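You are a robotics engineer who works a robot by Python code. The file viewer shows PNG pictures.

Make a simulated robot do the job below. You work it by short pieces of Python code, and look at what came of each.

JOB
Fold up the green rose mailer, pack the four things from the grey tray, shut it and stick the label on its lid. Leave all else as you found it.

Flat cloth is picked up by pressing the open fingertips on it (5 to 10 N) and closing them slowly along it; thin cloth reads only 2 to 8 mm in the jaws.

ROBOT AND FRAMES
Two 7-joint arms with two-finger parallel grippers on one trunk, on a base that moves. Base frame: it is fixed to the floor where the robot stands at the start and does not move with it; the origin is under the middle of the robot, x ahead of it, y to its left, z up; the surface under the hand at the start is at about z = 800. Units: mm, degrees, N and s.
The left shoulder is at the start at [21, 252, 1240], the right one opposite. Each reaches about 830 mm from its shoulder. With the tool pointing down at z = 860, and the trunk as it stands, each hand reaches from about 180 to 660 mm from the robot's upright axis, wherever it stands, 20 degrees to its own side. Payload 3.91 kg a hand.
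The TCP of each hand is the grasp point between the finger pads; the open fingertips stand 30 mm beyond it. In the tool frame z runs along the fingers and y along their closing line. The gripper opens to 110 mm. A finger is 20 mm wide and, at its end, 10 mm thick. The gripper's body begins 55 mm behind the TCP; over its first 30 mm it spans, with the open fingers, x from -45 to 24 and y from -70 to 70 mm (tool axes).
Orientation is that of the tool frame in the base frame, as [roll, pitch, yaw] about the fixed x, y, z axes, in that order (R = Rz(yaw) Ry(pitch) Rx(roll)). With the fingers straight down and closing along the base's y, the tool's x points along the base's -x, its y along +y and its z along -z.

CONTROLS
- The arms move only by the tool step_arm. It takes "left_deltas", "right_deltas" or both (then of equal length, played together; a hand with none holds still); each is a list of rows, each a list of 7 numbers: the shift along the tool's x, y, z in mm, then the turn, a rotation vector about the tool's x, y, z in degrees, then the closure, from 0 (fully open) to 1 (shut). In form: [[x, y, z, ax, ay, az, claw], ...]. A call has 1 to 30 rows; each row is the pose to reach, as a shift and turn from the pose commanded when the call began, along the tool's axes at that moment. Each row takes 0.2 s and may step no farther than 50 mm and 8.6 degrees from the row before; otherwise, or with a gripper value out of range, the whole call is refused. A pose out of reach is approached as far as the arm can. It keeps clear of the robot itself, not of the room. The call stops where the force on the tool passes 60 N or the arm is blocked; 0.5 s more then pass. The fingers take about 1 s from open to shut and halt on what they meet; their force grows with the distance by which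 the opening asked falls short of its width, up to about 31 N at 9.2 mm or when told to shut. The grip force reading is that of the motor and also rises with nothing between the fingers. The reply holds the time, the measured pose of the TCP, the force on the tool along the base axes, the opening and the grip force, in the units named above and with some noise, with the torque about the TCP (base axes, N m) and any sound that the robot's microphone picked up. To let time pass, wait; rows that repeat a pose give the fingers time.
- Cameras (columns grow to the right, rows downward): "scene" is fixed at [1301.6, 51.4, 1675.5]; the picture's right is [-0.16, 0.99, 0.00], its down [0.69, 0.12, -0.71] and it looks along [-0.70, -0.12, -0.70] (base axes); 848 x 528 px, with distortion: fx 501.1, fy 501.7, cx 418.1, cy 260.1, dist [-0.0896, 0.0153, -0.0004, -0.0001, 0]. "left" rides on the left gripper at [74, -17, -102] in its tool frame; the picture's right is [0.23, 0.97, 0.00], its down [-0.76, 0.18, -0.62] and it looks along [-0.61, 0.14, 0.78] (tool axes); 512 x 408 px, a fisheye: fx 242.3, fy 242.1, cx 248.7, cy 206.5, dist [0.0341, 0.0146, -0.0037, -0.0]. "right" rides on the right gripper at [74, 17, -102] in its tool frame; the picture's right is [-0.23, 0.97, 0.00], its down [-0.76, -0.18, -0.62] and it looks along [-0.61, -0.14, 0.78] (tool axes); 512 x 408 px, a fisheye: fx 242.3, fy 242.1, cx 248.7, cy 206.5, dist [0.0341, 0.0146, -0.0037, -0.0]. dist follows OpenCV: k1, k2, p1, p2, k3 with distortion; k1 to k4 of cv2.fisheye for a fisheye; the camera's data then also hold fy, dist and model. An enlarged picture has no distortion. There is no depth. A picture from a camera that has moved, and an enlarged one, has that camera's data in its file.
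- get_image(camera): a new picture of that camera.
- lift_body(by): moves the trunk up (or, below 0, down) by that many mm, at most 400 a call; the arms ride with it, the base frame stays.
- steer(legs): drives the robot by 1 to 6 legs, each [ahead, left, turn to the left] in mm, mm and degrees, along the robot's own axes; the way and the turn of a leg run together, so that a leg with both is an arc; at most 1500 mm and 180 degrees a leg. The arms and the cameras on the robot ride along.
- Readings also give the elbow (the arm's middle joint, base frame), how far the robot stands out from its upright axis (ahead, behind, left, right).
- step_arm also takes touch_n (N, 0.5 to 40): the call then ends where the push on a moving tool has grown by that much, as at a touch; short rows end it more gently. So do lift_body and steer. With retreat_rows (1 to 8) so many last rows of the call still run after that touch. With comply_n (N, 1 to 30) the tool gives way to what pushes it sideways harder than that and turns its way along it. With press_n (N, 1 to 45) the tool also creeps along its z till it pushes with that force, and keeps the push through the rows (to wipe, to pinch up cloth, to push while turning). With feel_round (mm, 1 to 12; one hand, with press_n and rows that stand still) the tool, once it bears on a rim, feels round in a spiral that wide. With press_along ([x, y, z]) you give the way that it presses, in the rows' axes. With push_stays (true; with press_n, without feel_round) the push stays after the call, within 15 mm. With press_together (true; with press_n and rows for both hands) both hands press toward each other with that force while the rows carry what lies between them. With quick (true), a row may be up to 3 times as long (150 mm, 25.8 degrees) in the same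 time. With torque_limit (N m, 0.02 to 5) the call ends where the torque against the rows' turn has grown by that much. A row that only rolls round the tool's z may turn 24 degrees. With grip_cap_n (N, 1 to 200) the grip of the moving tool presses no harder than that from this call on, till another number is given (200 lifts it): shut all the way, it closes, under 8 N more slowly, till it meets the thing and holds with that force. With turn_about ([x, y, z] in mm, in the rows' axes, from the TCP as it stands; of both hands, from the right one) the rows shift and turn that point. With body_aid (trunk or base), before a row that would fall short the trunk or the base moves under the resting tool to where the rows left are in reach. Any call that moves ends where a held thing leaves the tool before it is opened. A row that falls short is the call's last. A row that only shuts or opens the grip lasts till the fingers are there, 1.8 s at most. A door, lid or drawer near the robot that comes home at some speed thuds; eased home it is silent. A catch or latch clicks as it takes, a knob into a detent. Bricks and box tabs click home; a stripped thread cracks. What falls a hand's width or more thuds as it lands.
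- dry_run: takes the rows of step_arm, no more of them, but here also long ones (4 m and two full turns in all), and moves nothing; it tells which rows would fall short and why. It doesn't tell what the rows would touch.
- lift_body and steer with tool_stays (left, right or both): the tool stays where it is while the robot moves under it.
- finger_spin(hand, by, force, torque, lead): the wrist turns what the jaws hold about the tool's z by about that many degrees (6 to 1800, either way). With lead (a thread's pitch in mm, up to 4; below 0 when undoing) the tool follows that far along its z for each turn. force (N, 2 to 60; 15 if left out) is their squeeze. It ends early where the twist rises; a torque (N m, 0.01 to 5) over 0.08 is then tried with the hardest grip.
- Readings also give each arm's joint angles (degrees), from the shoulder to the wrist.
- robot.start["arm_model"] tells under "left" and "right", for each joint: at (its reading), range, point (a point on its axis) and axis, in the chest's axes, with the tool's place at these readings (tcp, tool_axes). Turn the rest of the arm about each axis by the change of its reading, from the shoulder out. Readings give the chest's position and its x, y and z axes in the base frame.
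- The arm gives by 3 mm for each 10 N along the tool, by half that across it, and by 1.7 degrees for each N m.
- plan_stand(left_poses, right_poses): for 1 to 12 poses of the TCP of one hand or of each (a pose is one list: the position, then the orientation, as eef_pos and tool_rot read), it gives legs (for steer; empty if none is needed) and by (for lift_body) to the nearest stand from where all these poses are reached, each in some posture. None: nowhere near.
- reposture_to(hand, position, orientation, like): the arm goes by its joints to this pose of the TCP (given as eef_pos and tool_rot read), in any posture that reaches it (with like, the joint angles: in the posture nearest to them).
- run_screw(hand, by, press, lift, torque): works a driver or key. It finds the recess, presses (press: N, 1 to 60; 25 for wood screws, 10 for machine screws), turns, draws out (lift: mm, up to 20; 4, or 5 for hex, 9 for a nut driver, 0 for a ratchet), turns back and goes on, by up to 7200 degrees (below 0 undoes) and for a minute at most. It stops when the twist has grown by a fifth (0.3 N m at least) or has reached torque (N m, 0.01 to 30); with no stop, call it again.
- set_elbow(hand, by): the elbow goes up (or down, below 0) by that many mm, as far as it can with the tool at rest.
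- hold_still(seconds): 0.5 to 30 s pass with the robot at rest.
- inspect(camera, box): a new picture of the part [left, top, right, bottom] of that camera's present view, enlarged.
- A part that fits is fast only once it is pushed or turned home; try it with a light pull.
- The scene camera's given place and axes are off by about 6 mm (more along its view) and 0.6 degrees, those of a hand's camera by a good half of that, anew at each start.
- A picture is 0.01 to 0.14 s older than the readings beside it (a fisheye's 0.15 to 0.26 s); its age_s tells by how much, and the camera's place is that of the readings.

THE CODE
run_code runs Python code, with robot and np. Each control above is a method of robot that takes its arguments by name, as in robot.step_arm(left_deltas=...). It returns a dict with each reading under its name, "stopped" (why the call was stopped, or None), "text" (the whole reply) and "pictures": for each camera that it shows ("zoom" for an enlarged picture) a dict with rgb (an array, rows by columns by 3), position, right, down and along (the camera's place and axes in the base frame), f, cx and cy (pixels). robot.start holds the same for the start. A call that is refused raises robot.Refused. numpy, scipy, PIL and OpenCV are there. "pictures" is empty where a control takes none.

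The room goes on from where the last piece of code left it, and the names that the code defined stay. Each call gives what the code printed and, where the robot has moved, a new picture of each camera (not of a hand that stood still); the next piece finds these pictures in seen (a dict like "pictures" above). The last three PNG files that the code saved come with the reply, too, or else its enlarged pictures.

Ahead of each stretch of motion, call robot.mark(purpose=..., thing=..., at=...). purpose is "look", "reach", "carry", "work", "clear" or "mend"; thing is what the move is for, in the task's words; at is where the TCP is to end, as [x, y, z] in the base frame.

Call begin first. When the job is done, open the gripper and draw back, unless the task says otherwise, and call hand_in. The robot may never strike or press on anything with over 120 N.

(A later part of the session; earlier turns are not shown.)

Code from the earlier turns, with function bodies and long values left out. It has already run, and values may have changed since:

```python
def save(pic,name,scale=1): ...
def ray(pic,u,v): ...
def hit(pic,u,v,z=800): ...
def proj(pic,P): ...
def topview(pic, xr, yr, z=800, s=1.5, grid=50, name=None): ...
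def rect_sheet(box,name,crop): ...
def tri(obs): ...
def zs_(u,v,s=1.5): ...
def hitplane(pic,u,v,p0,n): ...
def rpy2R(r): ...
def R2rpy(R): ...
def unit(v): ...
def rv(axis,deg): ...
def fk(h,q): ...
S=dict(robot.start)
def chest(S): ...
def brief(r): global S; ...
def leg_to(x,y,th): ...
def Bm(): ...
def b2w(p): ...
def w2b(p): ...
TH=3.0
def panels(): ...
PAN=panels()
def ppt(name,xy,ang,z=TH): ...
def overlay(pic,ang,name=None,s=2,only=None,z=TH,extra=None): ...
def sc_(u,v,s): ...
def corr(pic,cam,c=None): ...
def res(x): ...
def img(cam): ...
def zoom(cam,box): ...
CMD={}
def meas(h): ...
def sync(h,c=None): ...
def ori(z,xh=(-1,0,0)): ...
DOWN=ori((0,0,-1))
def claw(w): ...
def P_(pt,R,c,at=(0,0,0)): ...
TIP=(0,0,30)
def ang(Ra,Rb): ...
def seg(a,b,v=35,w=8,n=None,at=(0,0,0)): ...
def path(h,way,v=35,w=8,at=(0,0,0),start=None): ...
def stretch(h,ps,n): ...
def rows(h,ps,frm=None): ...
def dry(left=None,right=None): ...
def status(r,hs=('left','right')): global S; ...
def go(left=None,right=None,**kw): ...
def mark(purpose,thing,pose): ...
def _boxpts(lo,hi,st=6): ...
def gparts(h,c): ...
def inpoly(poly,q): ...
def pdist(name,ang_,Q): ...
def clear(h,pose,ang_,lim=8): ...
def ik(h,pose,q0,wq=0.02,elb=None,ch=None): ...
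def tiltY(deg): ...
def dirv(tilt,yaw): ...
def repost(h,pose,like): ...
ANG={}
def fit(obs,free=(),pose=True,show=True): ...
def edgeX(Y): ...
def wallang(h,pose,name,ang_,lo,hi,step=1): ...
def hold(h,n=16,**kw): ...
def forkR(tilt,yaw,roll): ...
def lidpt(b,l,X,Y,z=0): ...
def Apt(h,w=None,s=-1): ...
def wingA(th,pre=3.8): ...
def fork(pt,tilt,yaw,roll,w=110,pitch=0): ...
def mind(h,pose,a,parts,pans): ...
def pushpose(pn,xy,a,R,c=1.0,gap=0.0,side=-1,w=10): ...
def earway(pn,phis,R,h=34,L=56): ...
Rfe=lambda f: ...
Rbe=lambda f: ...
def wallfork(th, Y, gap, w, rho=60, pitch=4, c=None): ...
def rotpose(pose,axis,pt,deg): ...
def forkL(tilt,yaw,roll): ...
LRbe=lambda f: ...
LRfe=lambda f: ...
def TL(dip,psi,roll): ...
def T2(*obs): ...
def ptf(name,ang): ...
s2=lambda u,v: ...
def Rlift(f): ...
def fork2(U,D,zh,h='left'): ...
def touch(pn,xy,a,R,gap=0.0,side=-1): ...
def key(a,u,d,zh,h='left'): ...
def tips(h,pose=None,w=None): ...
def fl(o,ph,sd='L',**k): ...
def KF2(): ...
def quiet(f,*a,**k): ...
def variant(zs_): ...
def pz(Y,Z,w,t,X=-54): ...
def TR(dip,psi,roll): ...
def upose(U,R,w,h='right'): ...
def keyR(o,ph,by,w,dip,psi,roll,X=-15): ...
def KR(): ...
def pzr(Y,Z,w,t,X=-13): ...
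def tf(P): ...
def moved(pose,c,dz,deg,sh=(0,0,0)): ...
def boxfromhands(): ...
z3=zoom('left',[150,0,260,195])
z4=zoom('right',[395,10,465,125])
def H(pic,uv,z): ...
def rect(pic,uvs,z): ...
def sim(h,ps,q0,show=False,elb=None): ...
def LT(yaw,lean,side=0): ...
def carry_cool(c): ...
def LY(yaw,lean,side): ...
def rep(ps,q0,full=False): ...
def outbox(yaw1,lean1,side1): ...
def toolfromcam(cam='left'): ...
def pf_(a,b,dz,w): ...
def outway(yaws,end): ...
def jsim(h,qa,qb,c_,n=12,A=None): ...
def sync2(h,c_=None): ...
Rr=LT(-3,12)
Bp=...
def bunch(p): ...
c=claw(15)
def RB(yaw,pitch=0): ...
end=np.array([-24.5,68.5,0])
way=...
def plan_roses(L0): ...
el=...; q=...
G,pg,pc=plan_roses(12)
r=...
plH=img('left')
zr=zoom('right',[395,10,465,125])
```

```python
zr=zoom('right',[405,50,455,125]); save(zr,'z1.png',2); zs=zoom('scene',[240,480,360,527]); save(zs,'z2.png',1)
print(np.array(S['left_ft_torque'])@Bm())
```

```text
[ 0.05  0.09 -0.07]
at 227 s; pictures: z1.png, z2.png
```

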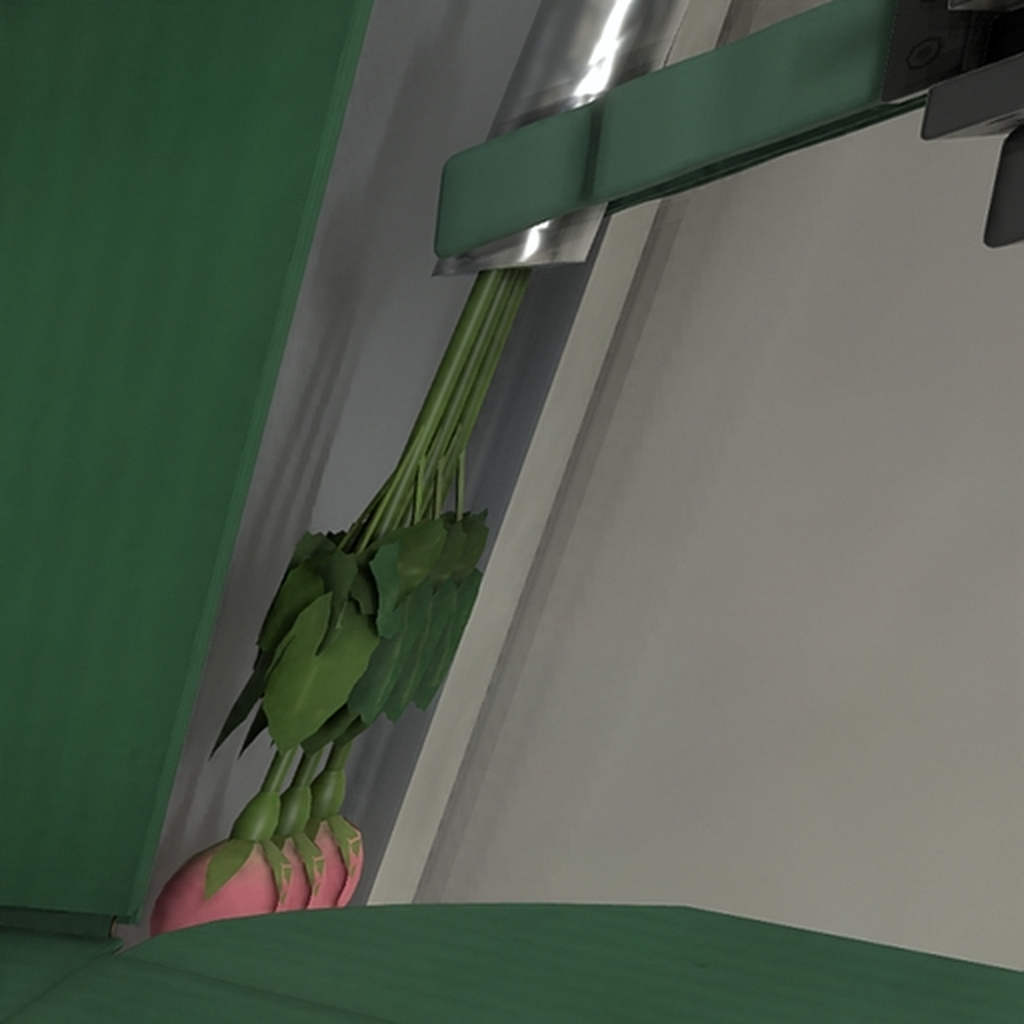

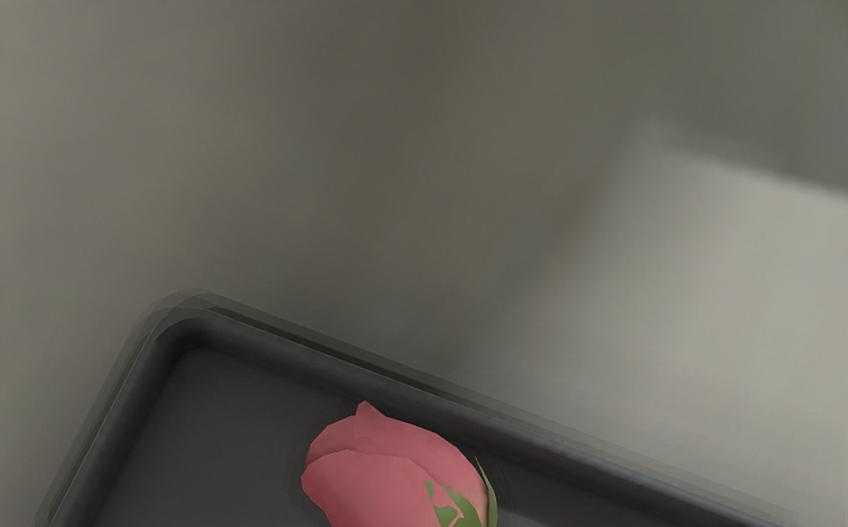

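```python
def hitplane(pic,uv,p0,n):
    d=ray(pic,*uv); o=np.array(pic['position']); P0=b2w(p0); N=Bm()@np.array(n,float); return w2b(o+d*((P0-o)@N)/(d@N))
nn=(np.sin(np.radians(10)),np.cos(np.radians(10)),0); t=(-2,377.3,41)
print('foil end',hitplane(zr,s2(508,266),t,nn),'calyx',hitplane(zr,s2(293,812),t,nn),'finger tip',hitplane(zr,s2(442,210),(-2,352,41),nn))
print('before: calyx',H(z3,(527,845),19),hitplane(z4,s2(281,937),(0,380,0),(0.05,1,0)))
print('head1 tip by scene', [w2b(hit(zs,335,430,800.3+z)) for z in (19,35,50)])
```

```text
foil end [  8.32 375.48  47.4 ] calyx [129.43 354.12  44.06] finger tip [ -8.1  353.07  37.68]
before: calyx [135.   372.34  19.  ] [125.9  373.7   21.05]
head1 tip by scene [array([179.73, 304.35,  19.  ]), array([174.69, 307.99,  35.  ]), array([169.97, 311.4 ,  50.  ])]
at 227 s; pictures: none, as the robot has not moved
```

```python
sync2('left',c); print(w2b(CMD['left'][0]+30*CMD['left'][1][:,2]))
Gm=P_((-0.2,382.3,9),RB(-3),c,TIP); gp=np.array([0,382.3,19.])
Bd=(Bp+np.array([0,1.5,0])-gp)@rv([0.05,1,0],4.5).T+gp
Bt=(b2w(Bd)-Gm[0])@Gm[1]
way=[P_((-10,368,54),RB(-42,-6),c,TIP)+(40,),P_((-22,358,80),RB(-64,-8),c,TIP)+(40,),P_((-28,325,116),RB(-72,-9),c,TIP)+(40,),P_((-30,260,126),RB(-74,-10),c,TIP)+(40,),P_((-30,170,126),RB(-74,-10),c,TIP)+(40,),P_((-28,85,118),RB(-72,-7),c,TIP)+(34,),P_(end+[0,0,100],RB(-70.5,-5),c,TIP)+(20,)]
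pc=path('left',way,at=TIP,w=7); o=rep(pc,S['left_joint angles'])
for p in pc:
    Q=bunch(p); dm=min((pdist(pn,ANG,Q),pn) for pn in PAN if not pn.startswith('slot') and pn!='base'); print(np.round(w2b(p[0]+30*p[1][:,2])),'bunch minZ %.0f'%Q[:,2].min(),'near %.0f %s'%dm,clear('left',p,ANG,8))
d=dry(pc)
if 'every row' in d['text'] and max(e[1] for q,e in o)<605:
    r=go(pc); print(w2b(S['left_elbow']))
    zs=zoom('scene',[330,260,540,490]); overlay(zs,ANG,'z1.png',2,only=['base','sL','sR','front'],extra=b2w(bunch((*meas('left'),c)))); pr=img('right'); overlay(pr,ANG,'z2.png',2,only=['base'],extra=b2w(bunch((*meas('left'),c))))
```

```text
[ -1.44 378.27  41.18]
n 21 max elbow Y 598 min elbow Z 159 q6 min -107 q7 [-26.  17.] q4max 137 end [  40.   15.  -51.  122.   38. -107.    0.] [-151.  377.  159.]
[ -3. 376.  44.] bunch minZ 32 near 129 wL []
[ -5. 374.  46.] bunch minZ 37 near 110 wL []
[ -7. 372.  49.] bunch minZ 43 near 92 wL []
[ -8. 370.  51.] bunch minZ 45 near 77 wL []
[-10. 368.  54.] bunch minZ 47 near 60 wL []
[-13. 366.  60.] bunch minZ 53 near 44 wL []
[-16. 363.  67.] bunch minZ 60 near 35 wL []
[-19. 361.  74.] bunch minZ 66 near 30 wL []
[-22. 358.  80.] bunch minZ 72 near 24 wL []
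[-25. 342.  98.] bunch minZ 89 near 18 wL []
[-28. 325. 116.] bunch minZ 107 near 32 wL []
[-29. 293. 121.] bunch minZ 112 near 37 wL []
[-30. 260. 126.] bunch minZ 116 near 41 lid []
[-30. 230. 126.] bunch minZ 116 near 36 sL []
[-30. 200. 126.] bunch minZ 116 near 41 lid []
[-30. 170. 126.] bunch minZ 116 near 31 sL []
[-29. 142. 123.] bunch minZ 114 near 28 sL []
[-29. 113. 121.] bunch minZ 112 near 21 sL []
[-28.  85. 118.] bunch minZ 111 near 22 sL []
[-26.  77. 109.] bunch minZ 102 near 22 iL []
[-25.  69. 100.] bunch minZ 94 near 20 sL []
DRY: every row is in reach
t=231.4 stopped: None {"left joints allow a turn about the tool's z of": [250.0, -180.0], 'stops so far': 3}
   left tcp(box) [-29.61  78.03 128.4 ] tip [-26.61  69.79  99.71] F(box) [-0.26  0.58 -1.5 ] w 31.0 g 18.9 dev [-2.18  1.26 -0.29] 0.3 q [  46.   20.  -58.  123.   42. -101.    7.]
[-125.65  402.21  186.6 ]
at 231 s; pictures: scene, left, z1.png, z2.png
```

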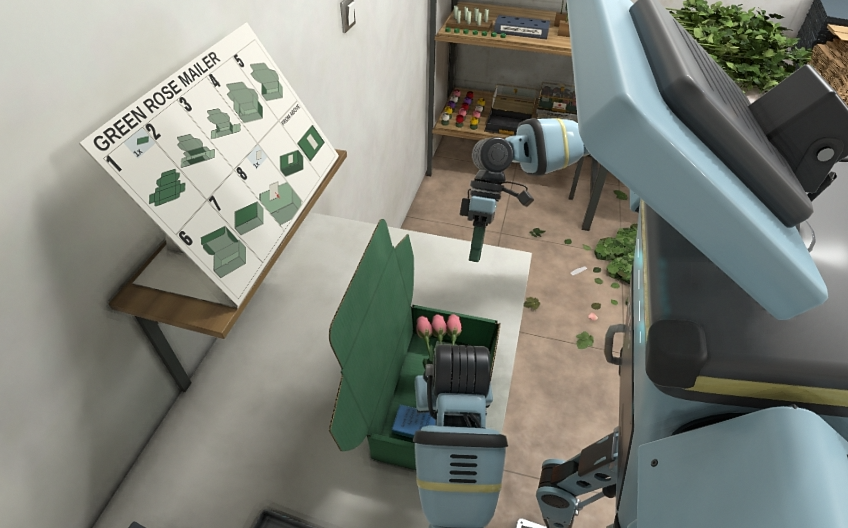

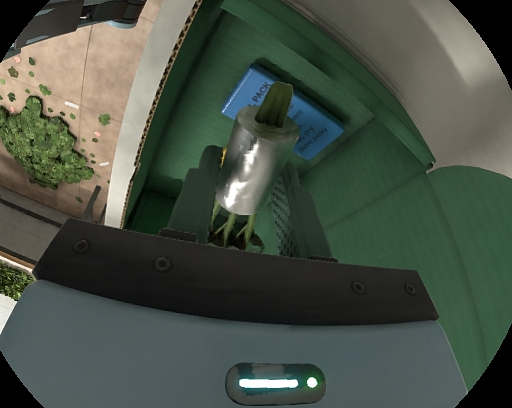

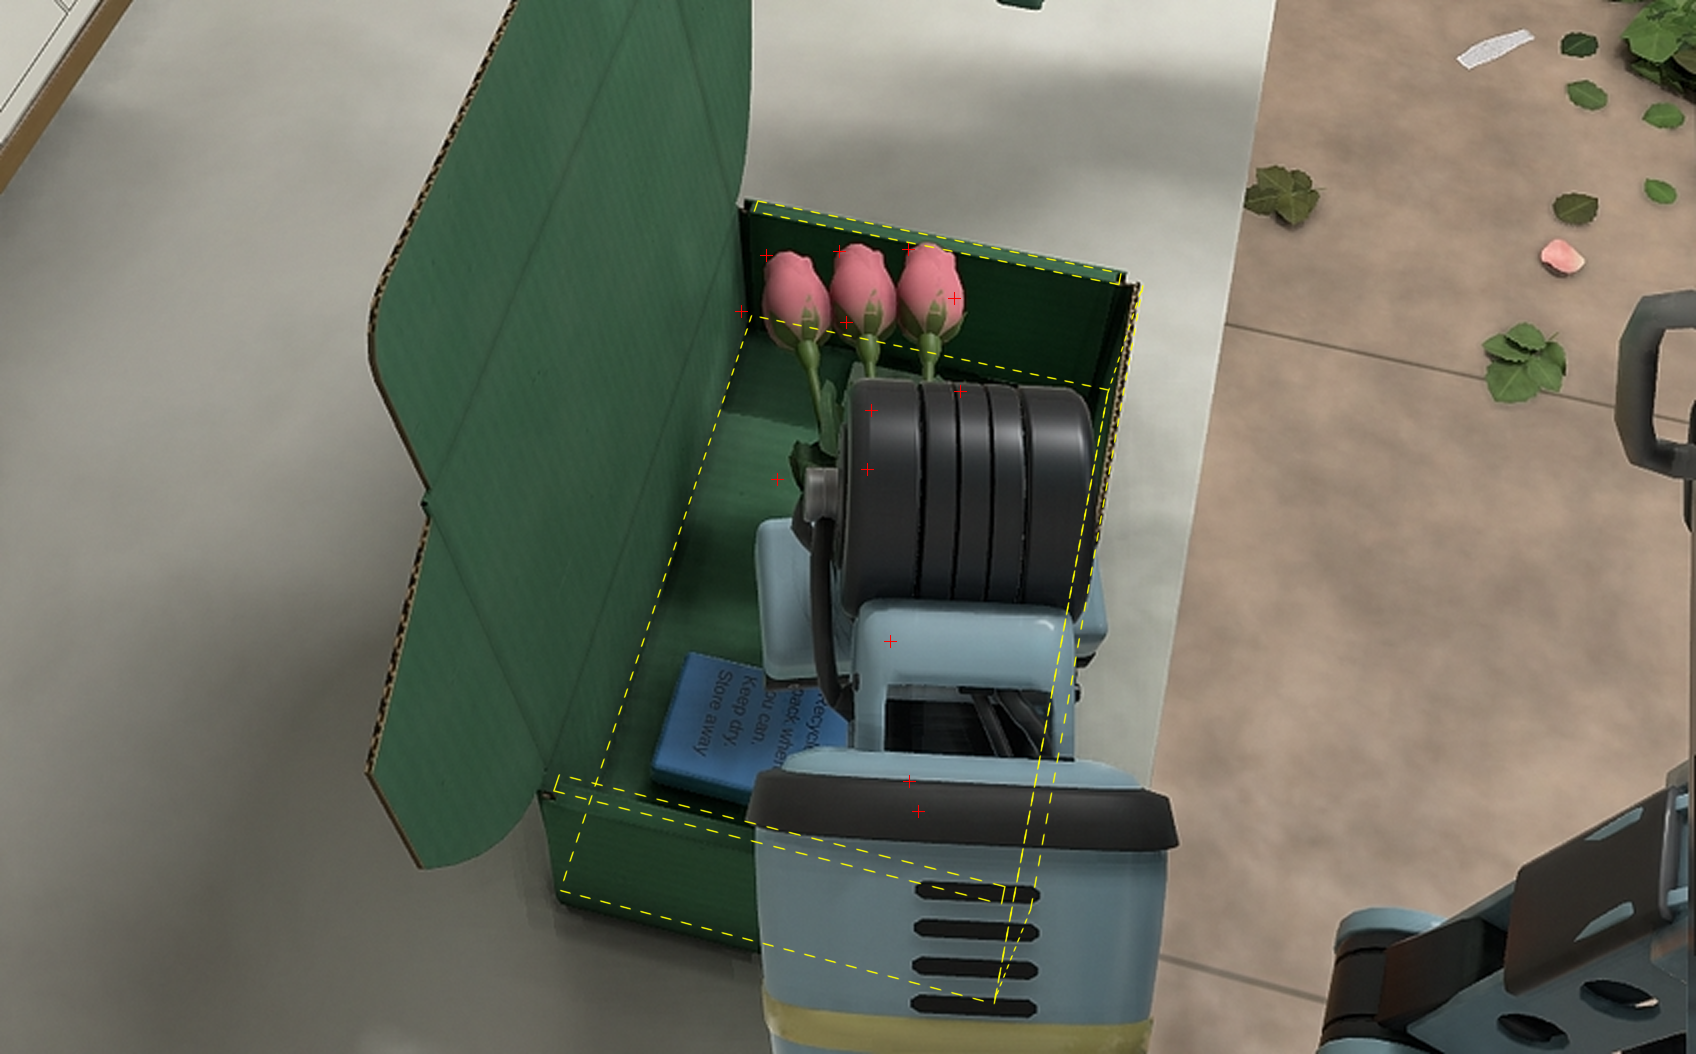

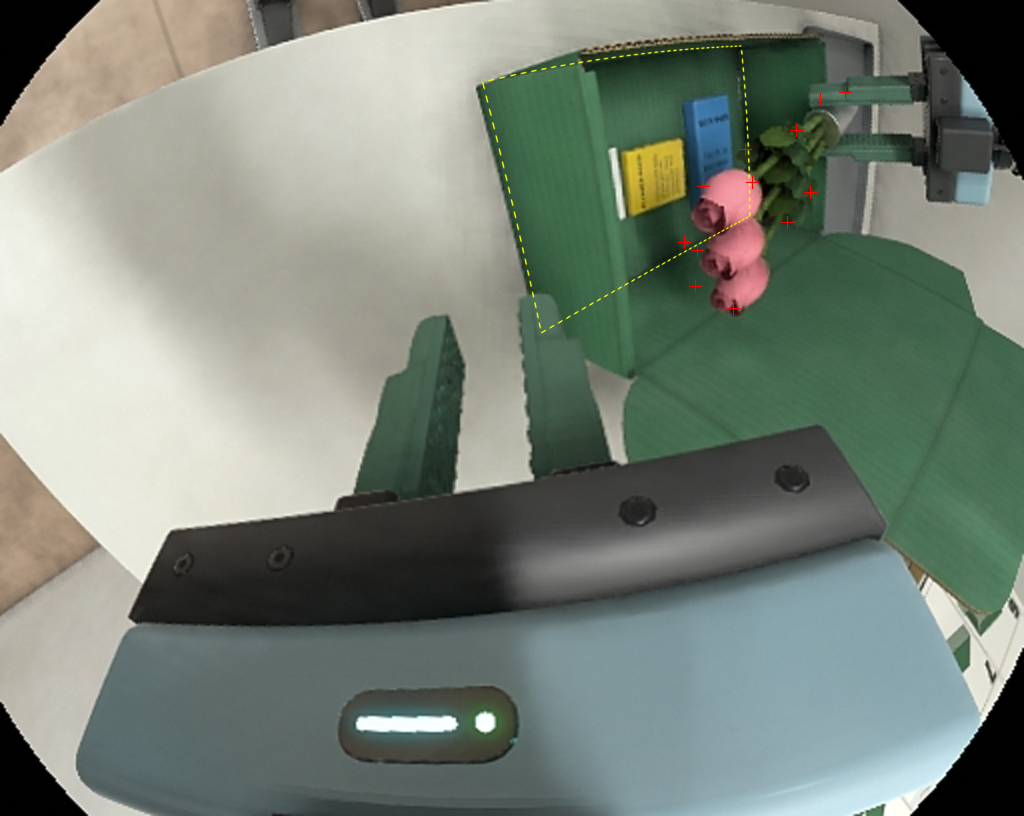

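```python
for a,b in [((930,246),(708,213)),((858,246),(717,263)),((790,254),(728,300))]: print(T2((zs,s2(*a)),(pr,s2(*b))))
print(np.round(bunch((*meas('left'),c)))[[0,4,3,5]])
pl=img('left'); overlay(pl,ANG,'z1.png',2,only=['base','sL','sR','front','iL'],extra=b2w(bunch((*meas('left'),c))))
for z in (108,114): print(H(pl,(563,166),z))
print('box pts',T2((zs,s2(750,203)),(pr,s2(634,375))),T2((zs,s2(1125,272)),(pr,s2(580,54))))
```

```text
(array([  -4.96, -112.92,  123.04]), array([2.73, 2.73]))
(array([  25.37, -105.02,  122.77]), array([2.63, 2.63]))
(array([ 52.9 , -93.08, 122.88]), array([2.51, 2.51]))
[[ -49.  130.  109.]
 [   8. -120.  111.]
 [  37. -111.  111.]
 [  67. -101.  111.]]
[-45.69 130.68 108.  ]
[-47.71 132.88 114.  ]
box pts (array([  87.44, -145.16,   90.32]), array([0.78, 0.78])) (array([ -88.38, -149.81,   88.1 ]), array([2.62, 2.62]))
at 231 s; pictures: z1.png
```

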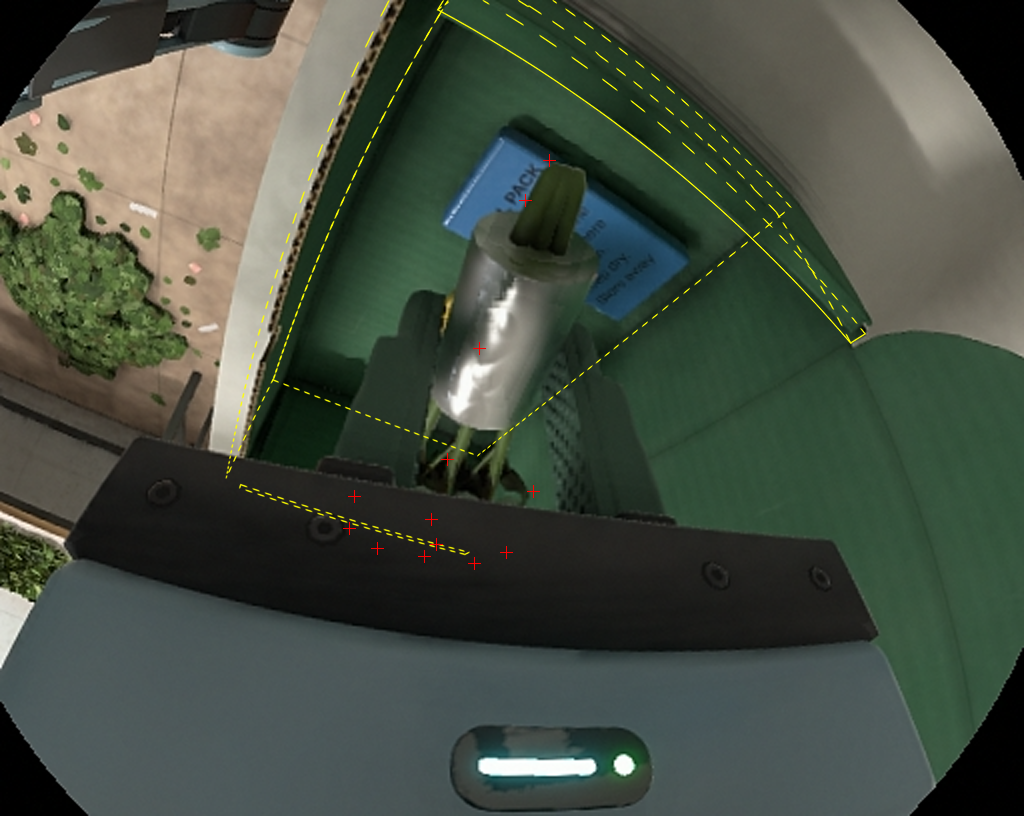

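```python
e2=np.array([-23.5,63.5,0])
pc=path('left',[P_(e2+[0,1,82],RB(-69.5,-3),c,TIP)+(20,),P_(e2+[0,0,40],RB(-69,0),c,TIP)+(22,),P_(e2+[0,0,29],RB(-69,0.7),c,TIP)+(8,)],at=TIP)
mark('carry','rose bunch, into the mailer',P_(e2+[0,0,22],RB(-69,1),c,TIP))
r=go(pc)
r=go([P_(e2+[0,0,z],RB(-69,1),c,TIP) for z in (26,24,22,20,18)],touch_n=2.0); print(np.array(S['left_ft_torque'])@Bm())
zs=zoom('scene',[330,260,540,490]); save(zs,'z1.png',2)
```

```text
t=233.0 stopped: None {"left joints allow a turn about the tool's z of": [230.0, -120.0], 'stops so far': 3}
   left tcp(box) [-26.51  70.41  58.5 ] tip [-24.32  65.01  29.07] F(box) [-0.72  0.13 -1.  ] w 31.0 g 19.1 dev [-0.9   1.42  0.08] 0.5 q [ 44.  18. -64. 112.  37. -97.   5.]
t=234.7 stopped: stopped in row 5 (left hand): the force on the tool changed by as much as was asked; the commanded pose now lies on the row's line, as far along as the tool got {"left joints allow a turn about the tool's z of": [230.0, -120.0], 'stops so far': 3, 'stopped in row 5 (left hand)': "the force on the tool changed by as much as was asked; the commanded pose now lies on the row's line, as far along as the tool got"}
   left tcp(box) [-28.63  70.49  49.5 ] tip [-26.43  64.93  20.1 ] F(box) [ 0.35 -0.47  1.  ] w 31.0 g 19.1 dev [-3.08  1.65  2.05] 0.7 q [ 44.  18. -64. 112.  36. -95.   5.]
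[ 0.04  0.   -0.03]
at 235 s; pictures: scene, left, z1.png
```

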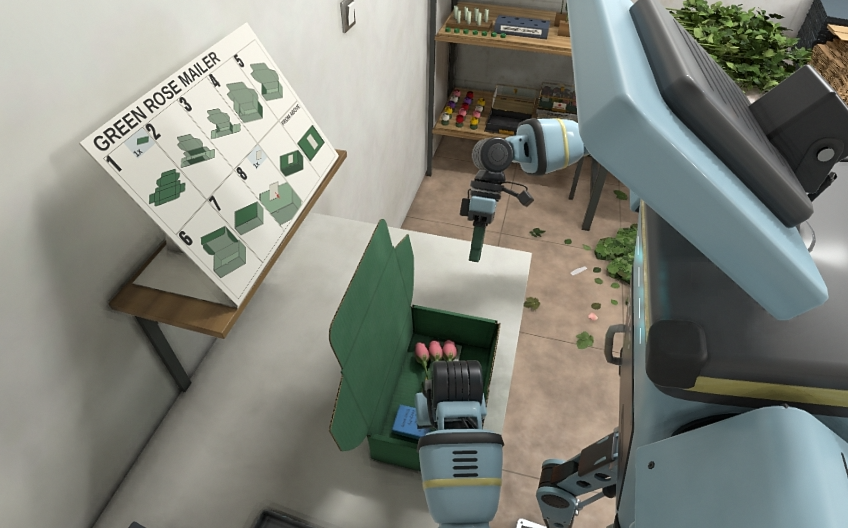

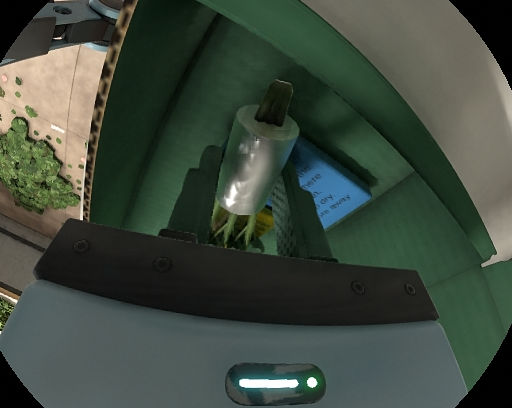

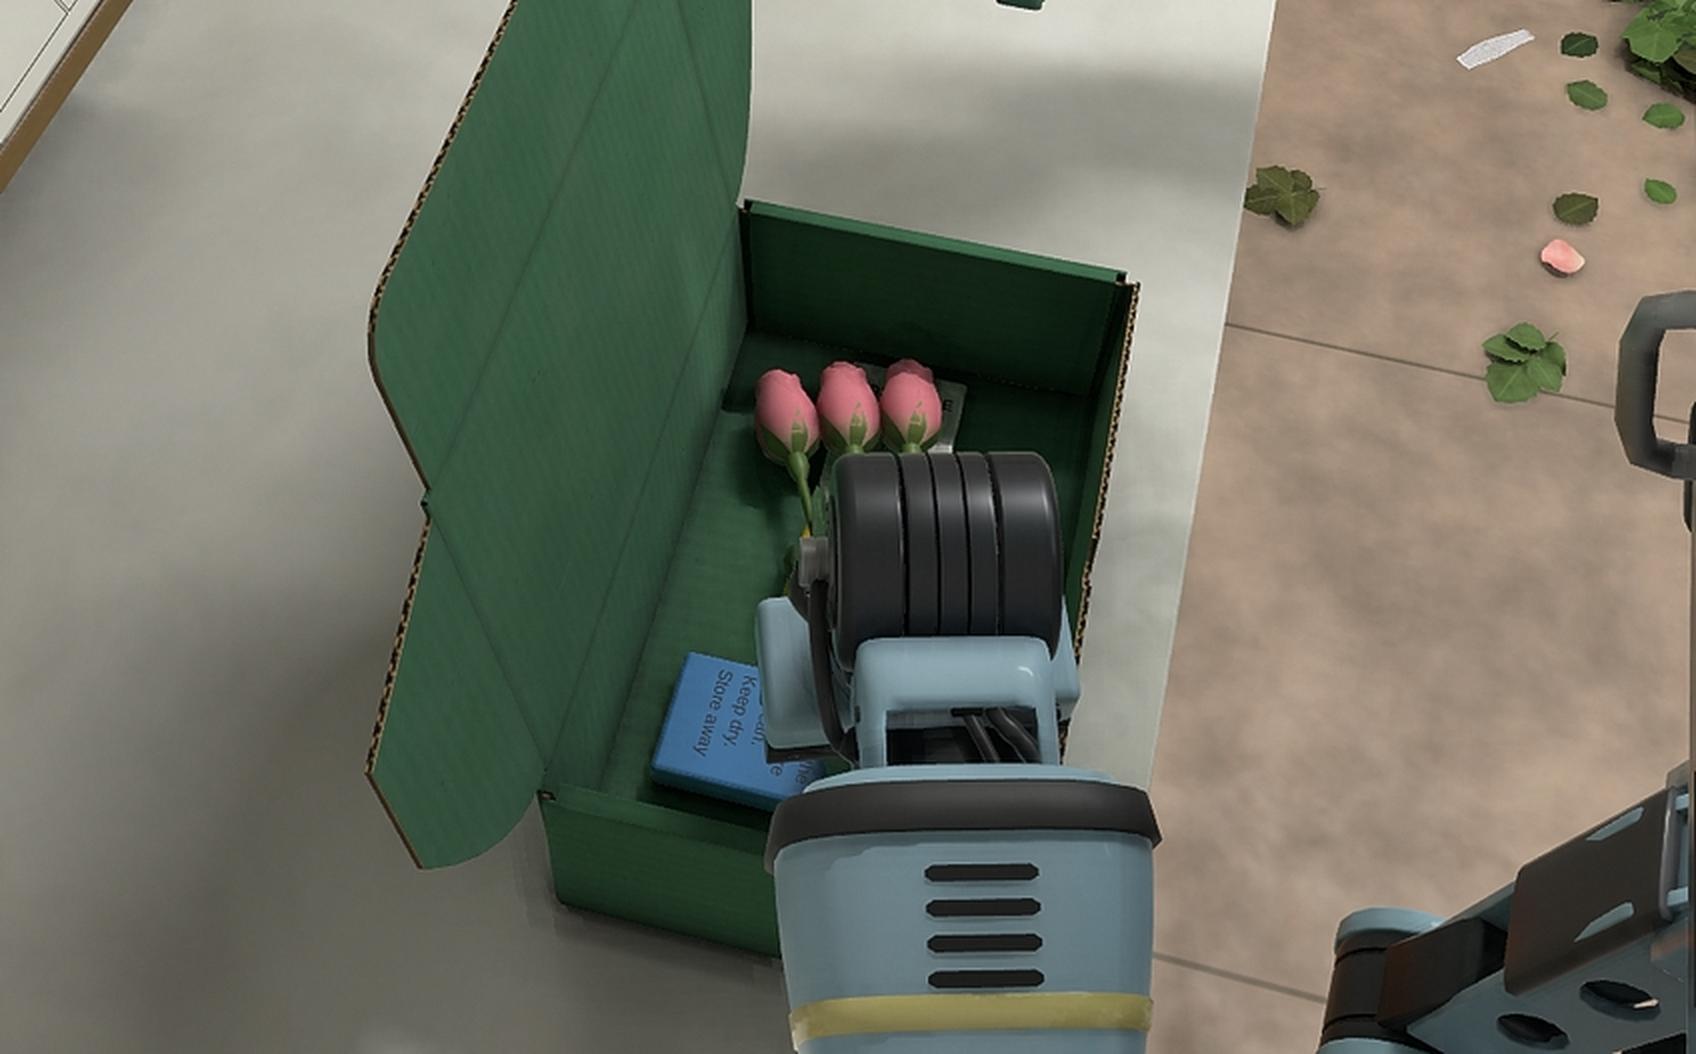

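```python
zs=zoom('scene',[300,200,560,480]); pr=img('right'); pl=img('left'); ANG['wR']=2; ANG['wL']=0; ANG['tuck']=0
overlay(zs,ANG,'z1.png',2,only=['lid','tuck','wL','wR','front','sL','sR','back']); overlay(pr,ANG,'z2.png',2,only=['lid','tuck','wL','wR','front','sR','back'])
```

```text
at 235 s; pictures: z1.png, z2.png
```

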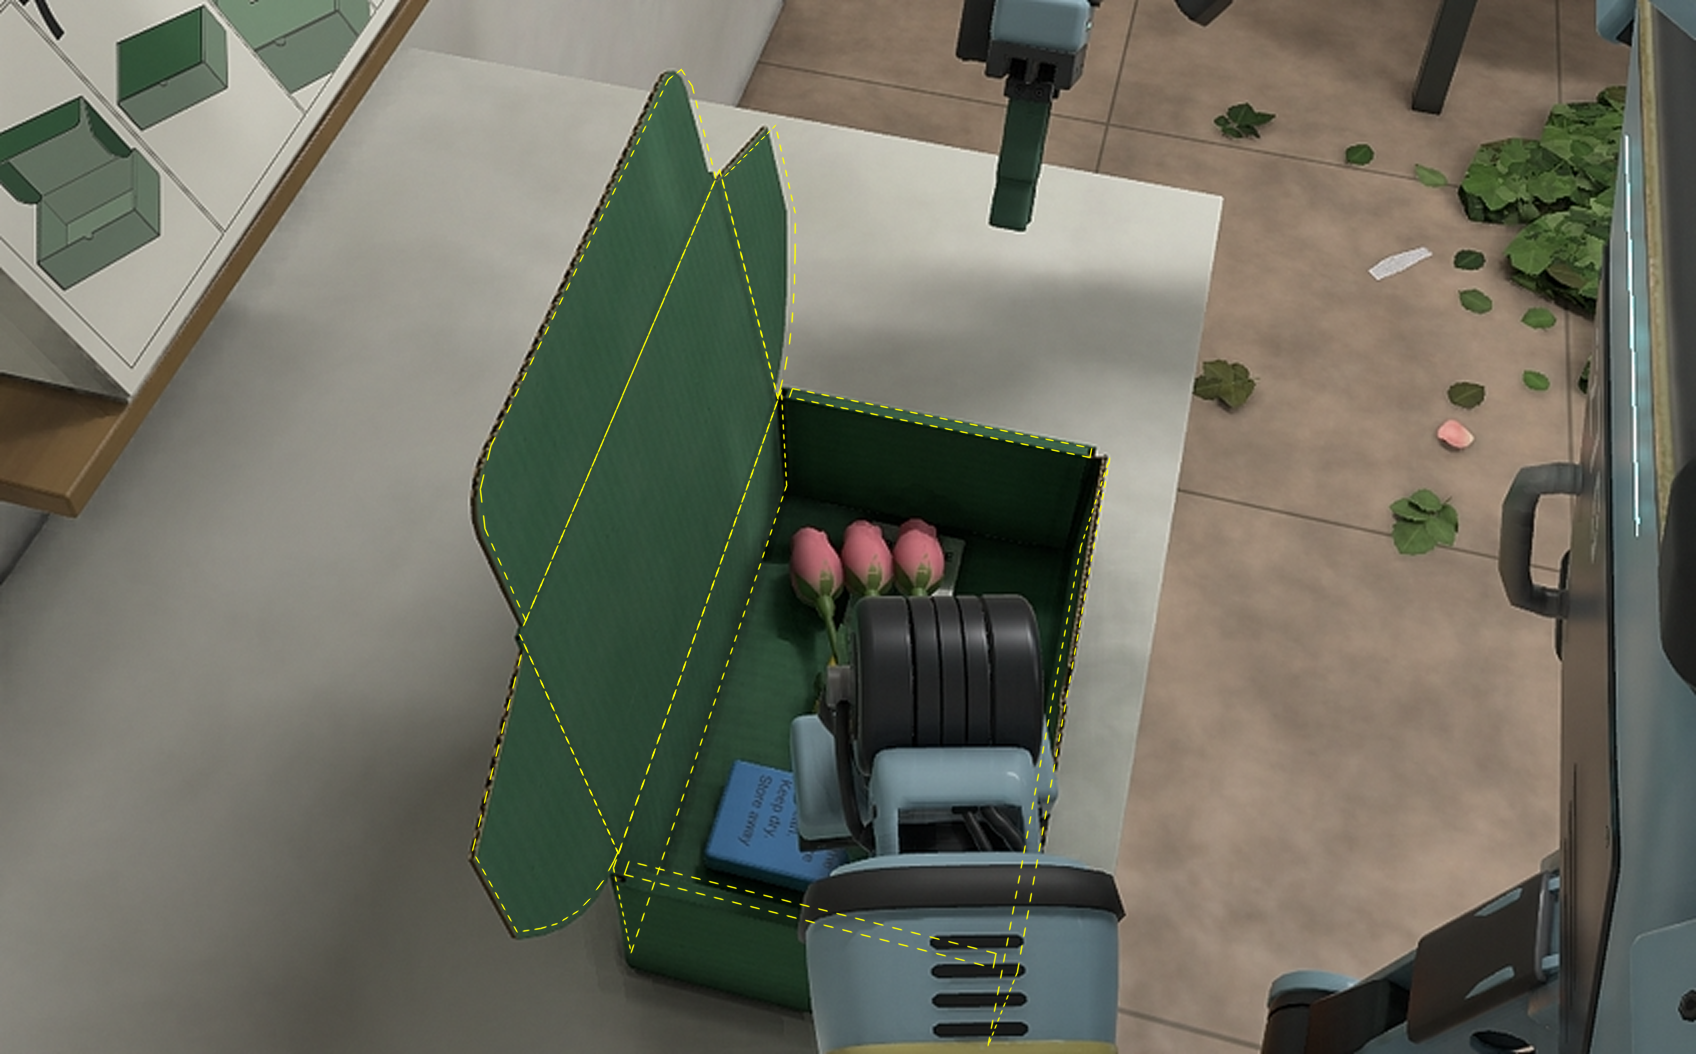

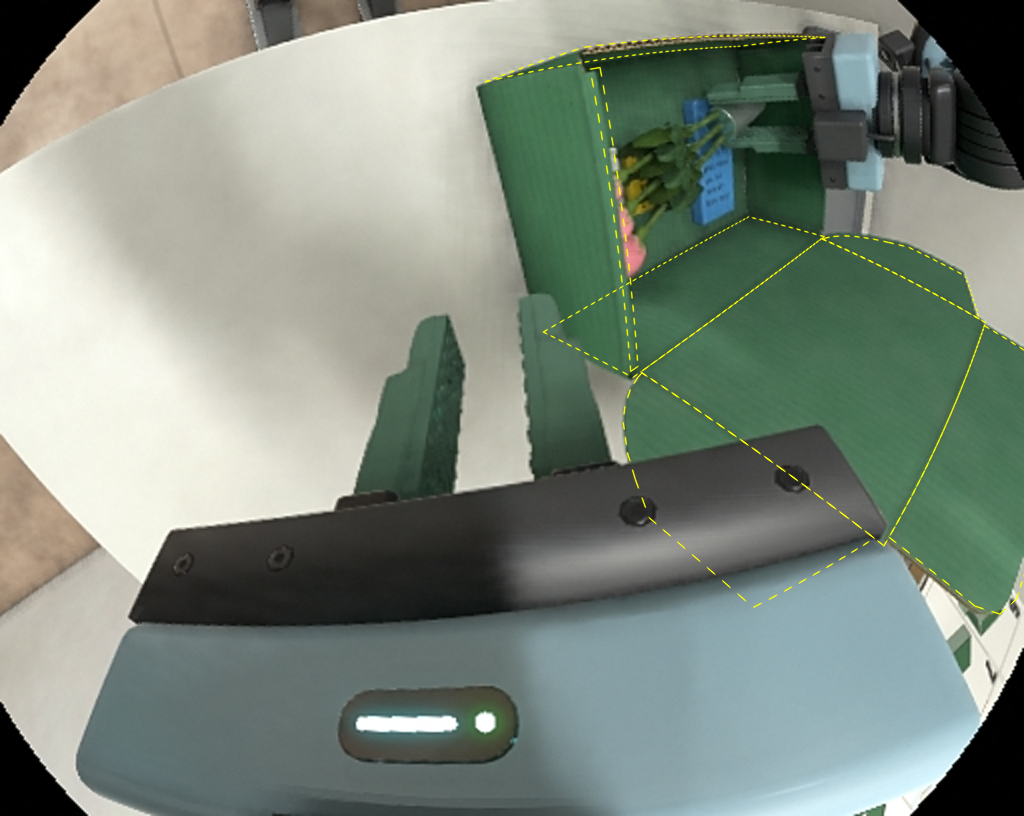

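```python
obs=[(zs,'wL',(308.8,211.4),s2(471,859),1.5),(zs,'wR',(308.8,-211.4),s2(766,128),1.5),(zs,'lid',(342,137.5),s2(517,636),1.5),(zs,'lid',(342,-137.5),s2(714,175),1.5),(zs,'oL',(87.7,146.5),s2(629,964),0),(zs,'oL',(87.7,233),s2(611,876),0),(zs,'front',(-171,-144.5),s2(1105,457),1.5),
(pr,'wL',(308.8,211.4),s2(962,271),1.5),(pr,'oR',(-87.7,-146.5),s2(477,88),0),(pr,'front',(-171,-144.5),s2(581,51),1.5),(pr,'lid',(342,-137.5),s2(886,543),1.5)]
fit(obs,free=['lid','wL','wR','front']); ANG['tuck']=-1
def grip(pn,xy,a,zb,w,xh):
    "pinch panel pn: fingertips at blank point xy, fingers along blank direction zb, camera toward box direction xh"
    Rp_,t_=ptf(pn,a); z=Rp_@unit(np.array([zb[0],zb[1],0.])); y=Rp_[:,2]; x=np.cross(y,z)
    if x@(Rp_@np.array([xh[0],xh[1],0.]))<0: x,y=-x,-y
    return P_(Rp_@np.array([xy[0],xy[1],TH/2])+t_,np.array([x,y,z]).T,claw(w),TIP)
dip=np.radians(20); zt=(-np.sin(dip),np.cos(dip))
def tg(f,w,out=0): return grip('tuck',(343.7+41+out*np.sin(dip),-108-out*np.cos(dip)),{**ANG,'tuck':f},zt,w,(1,0))
sync2('right',claw(20))
wr=[P_((45,-235,225),TR(38,0,45),claw(34),TIP)+(45,),tg(-1,36,58)+(45,),tg(-1,30,22)+(30,),tg(-1,22)+(14,)]
pR=path('right',wr,at=TIP,w=8.4)
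pT=[tg(f,0) for f in (5,13,21,29,37,45,53,61,69,77,85,93,99,102)]
for p in pR: print(np.round(w2b(p[0]+30*p[1][:,2])),clear('right',p,ANG,10))
for f in (30,60,85,102): print(f,np.round(w2b(tg(f,0)[0])),clear('right',tg(f,0),{**ANG,'tuck':f},12))
o=sim('right',pR+pT,S['right_joint angles']); print([np.round(o[i][0]) for i in (len(pR)-1,len(pR)+6,-1)],[np.round(o[i][1]) for i in (len(pR)-1,-1)])
d=dry(None,pR+pT)
sync2('left',c); cL=CMD['left']; tL=w2b(cL[0]+30*cL[1][:,2]); RbL=Bm().T@cL[1]
def wg(sd,f,w,out=0,dist=116,lid=None,r0=48):
    s=1 if sd=='L' else -1; a={**ANG,'w'+sd:f}
    if lid is not None: a['lid']=lid
    return grip('w'+sd,(173.9+dist,s*(138.2+r0+out)),a,(0,-s),w,(1,0))
wl=[(cL[0],cL[1],claw(52)),P_(tL+[0,1,25],RbL,claw(54),TIP)+(26,),P_(tL+[0,8,72],RB(-72,-6),claw(50),TIP)+(48,),P_((-15,130,135),LY(-80,6,-35),claw(44),TIP)+(45,),P_((35,235,180),LY(-88,2,-68),claw(38),TIP)+(45,),wg('L',0,34,50)+(35,)]
pL=path('left',wl,at=TIP,w=8.4); rep(pL,S['left_joint angles']); print([clear('left',p,ANG,10) for p in pL]); print(len(pL),len(pR))
```

```text
shift [1.14 0.58] dyaw 0.74 {'lid': np.float64(-7.3), 'wL': np.float64(-0.1), 'wR': np.float64(1.4), 'front': np.float64(85.6)} res mm [1.75 1.09 1.86 1.95 1.6  3.08 0.68 5.06 0.68 1.32 1.75]
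[  -9. -252.  153.] []
[   2. -249.  167.] []
[  13. -245.  182.] []
[  24. -242.  196.] []
[  34. -238.  211.] []
[  45. -235.  225.] []
[  57. -225.  238.] []
[  69. -214.  251.] []
[  81. -204.  264.] []
[  92. -194.  278.] []
[ 104. -183.  291.] []
[ 116. -173.  304.] []
[ 128. -163.  317.] []
[ 127. -146.  311.] []
[ 126. -129.  305.] []
[ 125. -118.  301.] []
[ 124. -108.  297.] ['f+-tuck 9', 'f--tuck 9']
30 [  99. -136.  306.] ['f+-tuck 0', 'f--tuck 0']
60 [  77. -136.  291.] ['f+-tuck 0', 'f--tuck 0']
85 [  67. -136.  271.] ['f+-tuck 0', 'f--tuck 0']
102 [  65. -136.  256.] ['f+-tuck 0', 'f--tuck 0']
[array([ 64.,  44., -41.,  86., 126., -78., 122.]), array([ 40.,  52., -25., 109., 118., -56.,  78.]), array([ 20.,  38.,  -9., 110., 120., -55.,  18.])] [array([-149., -407.,  301.]), array([-293., -383.,  182.])]
DRY: every row is in reach
n 33 max elbow Y 579 min elbow Z 152 q6 min -99 q7 [-247.    6.] q4max 132 end [  29.   23.    1.   86.  112.  -89. -247.] [-196.  449.  156.]
[[], [], [], [], [], [], [], [], [], [], [], [], [], [], [], [], [], [], [], [], [], [], [], [], [], [], [], [], [], [], [], [], []]
33 17
at 235 s; pictures: scene
```

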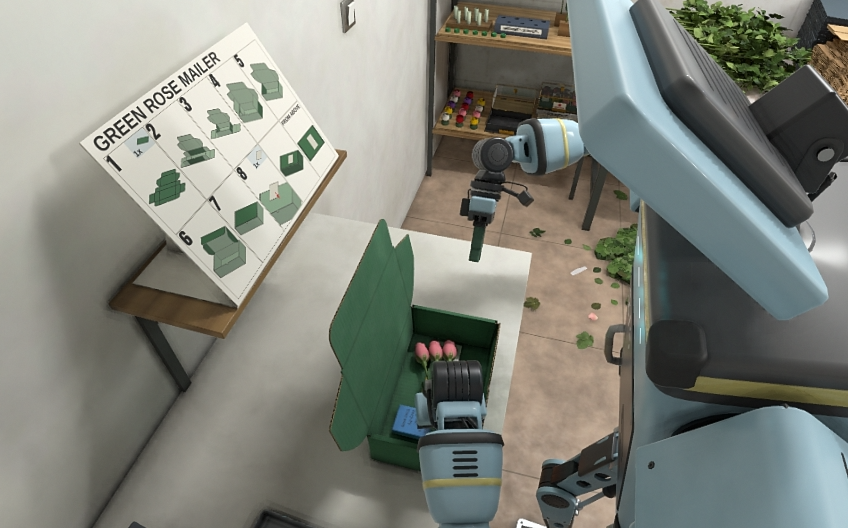

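```python
XH={'L':(-1,0),'R':(1,0)}
def wg(sd,f,w,out=0,dist=116,lid=None,r0=48):
    s=1 if sd=='L' else -1; a={**ANG,'w'+sd:f}
    if lid is not None: a['lid']=lid
    return grip('w'+sd,(173.9+dist,s*(138.2+r0+out)),a,(0,-s),w,XH[sd])
def wpush(sd,f,yaw,w,lid,dist=116,r0=48,gap=0):
    "rear finger's pad edge touches the wing (at angle f) while the hand is turned as for a wing at angle yaw"
    s=1 if sd=='L' else -1; a={**ANG,'w'+sd:f,'lid':lid}
    Rw=wg(sd,yaw,w,lid=lid)[1]; R=Bm().T@Rw
    Rp_,t_=ptf('w'+sd,a); pt=Rp_@np.array([173.9+dist,s*(138.2+r0),-gap])+t_
    nb=-ptf('w'+sd,{**a,'w'+sd:yaw})[0][:,2]; sy=np.sign(R[:,1]@nb)
    return P_(pt,R,claw(w),(0,sy*w/2,30)),a
wl=[(cL[0],cL[1],claw(52)),P_(tL+[0,1,25],RbL,claw(54),TIP)+(26,),P_(tL+[0,8,72],RB(-72,-4),claw(50),TIP)+(48,),P_((-15,120,140),LY(-80,4,-28),claw(44),TIP)+(45,),P_((35,235,185),LY(-88,2,-66),claw(38),TIP)+(45,),wg('L',0,34,50)+(35,)]
pL=path('left',wl,at=TIP,w=8.4); o=rep(pL,S['left_joint angles']); print([clear('left',p,ANG,10) for p in pL]); print(len(pL),len(pR))
L0=ANG['lid']
def S2(sd,L0):
    A=[(wg(sd,f,0),{**ANG,'w'+sd:f}) for f in (6,13,20,27,34,41,48,55)]
    B=[wpush(sd,*k) for k in [(58,55,14,L0),(66,54,24,L0),(75,51,26,L0),(84,46,26,L0),(92,40,26,L0+1),(97,33,26,L0+4),(98,26,26,L0+9),(98,20,26,L0+15),(98,14,26,L0+21),(98,8,26,L0+27),(98,5,24,L0+33),(98,4,16,L0+40),(98,4,8,L0+47),(98,4,4,L0+54),(98,4,4,L0+59)]]
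    return A,B
for sd,h,q0,st in (('L','left',o[-1][0],pL[-1]),('R','right',[45,50,-30,105,120,-60,95],tg(55,30,50))):
    A,B=S2(sd,L0); pre=path(h,[wg(sd,0,30,50),wg(sd,0,22)],at=TIP,start=st); oo=sim(h,pre+[p for p,a in A+B],q0)
    for (p,a),(q,e) in list(zip(A+B,oo[len(pre):]))[::2]: print(sd,np.round(w2b(p[0]+30*p[1][:,2])),np.round(q),np.round(e),clear(h,p,{**a,'tuck':55},7))
```

```text
n 14 max elbow Y 572 min elbow Z 169 q6 min -101 q7 [-74.   6.] q4max 130 end [ 31.  35. -14.  86. 126. -78. -74.] [-195.  505.  188.]
[[], [], [], [], [], [], [], [], [], [], [], [], [], []]
14 17
L [104. 186. 205.] [ 27.  33. -16.  97. 120. -64. -69.] [-212.  495.  174.] ['f+-wL 0', 'f--wL 0']
L [ 93. 184. 206.] [ 17.  36. -14. 111. 110. -46. -60.] [-260.  514.  171.] ['f+-wL 0', 'f--wL 0']
L [ 82. 179. 208.] [ 10.  41. -18. 124.  85. -26. -38.] [-291.  533.  180.] ['f+-wL 0', 'f--wL 0']
L [ 73. 171. 209.] [  1.  25. -13. 133.  44. -32. -13.] [-343.  462.  136.] ['f+-wL 0', 'f--wL 0']
L [ 65. 160. 211.] [ -3.  14. -13. 137.  29. -37. -11.] [-374.  400.  118.] ['f+-wL 0']
L [ 55. 143. 212.] [ -2.  16. -15. 137.  31. -37. -11.] [-369.  410.  120.] ['f+-wL 0']
L [ 48. 131. 212.] [  4.  28. -20. 133.  49. -29. -16.] [-329.  475.  141.] ['f+-wL 0', 'f--wL 3']
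L [ 30. 129. 205.] [ 17.  49. -38. 126. 115. -11. -74.] [-265.  563.  212.] ['f+-wL 0', 'f--wL 0']
L [  6. 131. 190.] [ 10.  40. -25. 118. 122. -37. -97.] [-295.  527.  175.] ['f+-wL 0', 'f--wL 0']
L [-12. 133. 171.] [  11.   38.  -24.  113.  123.  -50. -111.] [-290.  518.  169.] ['f+-wL 0', 'f--wL 1']
L [-23. 134. 149.] [   8.   34.  -22.  110.  122.  -55. -128.] [-304.  504.  158.] ['f+-wL 0', 'f--wL 1']
L [-31. 134. 125.] [   6.   31.  -20.  107.  121.  -59. -144.] [-316.  489.  149.] ['f+-wL 0', 'f--wL 0']
R [ 104. -186.  205.] [ 40.  46. -29.  77. 142. -78.  96.] [-225. -416.  240.] ['f+-wR 0', 'f--wR 0']
R [  93. -184.  206.] [ 27.  54. -23.  95. 142. -56.  98.] [-284. -443.  246.] ['f+-wR 0', 'f--wR 0']
R [  82. -179.  208.] [ 14.  59. -18. 110. 141. -33.  99.] [-330. -459.  260.] ['f+-wR 0', 'f--wR 0']
R [  73. -171.  209.] [  7.  64. -20. 123. 136.  -7. 103.] [-351. -473.  282.] ['f+-wR 0', 'f--wR 0']
R [  65. -160.  211.] [ 10.  68. -30. 129. 136.   9. 103.] [-344. -482.  301.] ['f+-wR 0']
R [  55. -143.  212.] [ 10.  67. -30. 130. 136.   6. 103.] [-343. -480.  297.] ['f+-wR 0']
R [  48. -131.  212.] [  8.  62. -22. 124. 135. -13. 102.] [-349. -466.  270.] ['f+-wR 0', 'f--wR 3']
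R [  30. -129.  205.] [  7.  52. -15. 115. 138. -39.  89.] [-354. -437.  229.] ['f+-wR 0', 'f--wR 0']
R [   6. -131.  190.] [  9.  48. -14. 106. 139. -58.  74.] [-344. -420.  209.] ['f+-wR 0', 'f--wR 0']
R [ -12. -133.  171.] [ 12.  45. -15. 100. 137. -71.  62.] [-331. -411.  201.] ['f+-wR 0', 'f--wR 1']
R [ -23. -134.  149.] [ 11.  42. -13.  97. 134. -75.  46.] [-337. -396.  187.] ['f+-wR 0', 'f--wR 1']
R [ -31. -134.  125.] [  9.  39. -12.  94. 132. -79.  32.] [-342. -381.  175.] ['f+-wR 0', 'f--wR 0']
at 235 s; pictures: none, as the robot has not moved
```

```python
pL2=pL+[pL[-1]]*(len(pR)-len(pL))
pR=path('right',wr,at=TIP,w=8.4)
d=dry(pL2,pR)
if 'every row' in d['text']:
    mark('reach','tuck flap and left wing of the lid',pR[-1])
    r=go(pL2,pR,grip_cap_n=200); print(w2b(S['left_elbow']))
    pr=img('right'); pl=img('left'); zs=zoom('scene',[300,200,560,480]); save(zs,'z1.png',2); overlay(pr,ANG,'z2.png',2,only=['lid','tuck','wR']); overlay(pl,ANG,'z3.png',2,only=['lid','tuck','wL','sL'])
```

```text
DRY: every row is in reach
t=238.6 stopped: None {"left joints allow a turn about the tool's z of": [110.0, -270.0], "right joints allow a turn about the tool's z of": [60.0, -300.0], 'stops so far': 3}
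   left tcp(box) [107.05 265.52 206.7 ] tip [107.26 235.52 206.52] F(box) [0.4  0.04 0.5 ] w 33.7 g 0.0 dev [-2.13 -0.68  2.88] 0.6 q [ 30.  34. -12.  88. 125. -78. -72.]
   right tcp(box) [ 127.09 -137.1   307.1 ] tip [ 125.23 -108.92  296.98] F(box) [0.37 0.33 0.  ] w 22.5 g 0.1 dev [ 0.86 -0.91 -0.35] 0.2 q [ 63.  44. -40.  86. 126. -79. 123.]
[-196.66  500.53  184.2 ]
at 239 s; pictures: scene, right, left, z1.png, z2.png, z3.png
```

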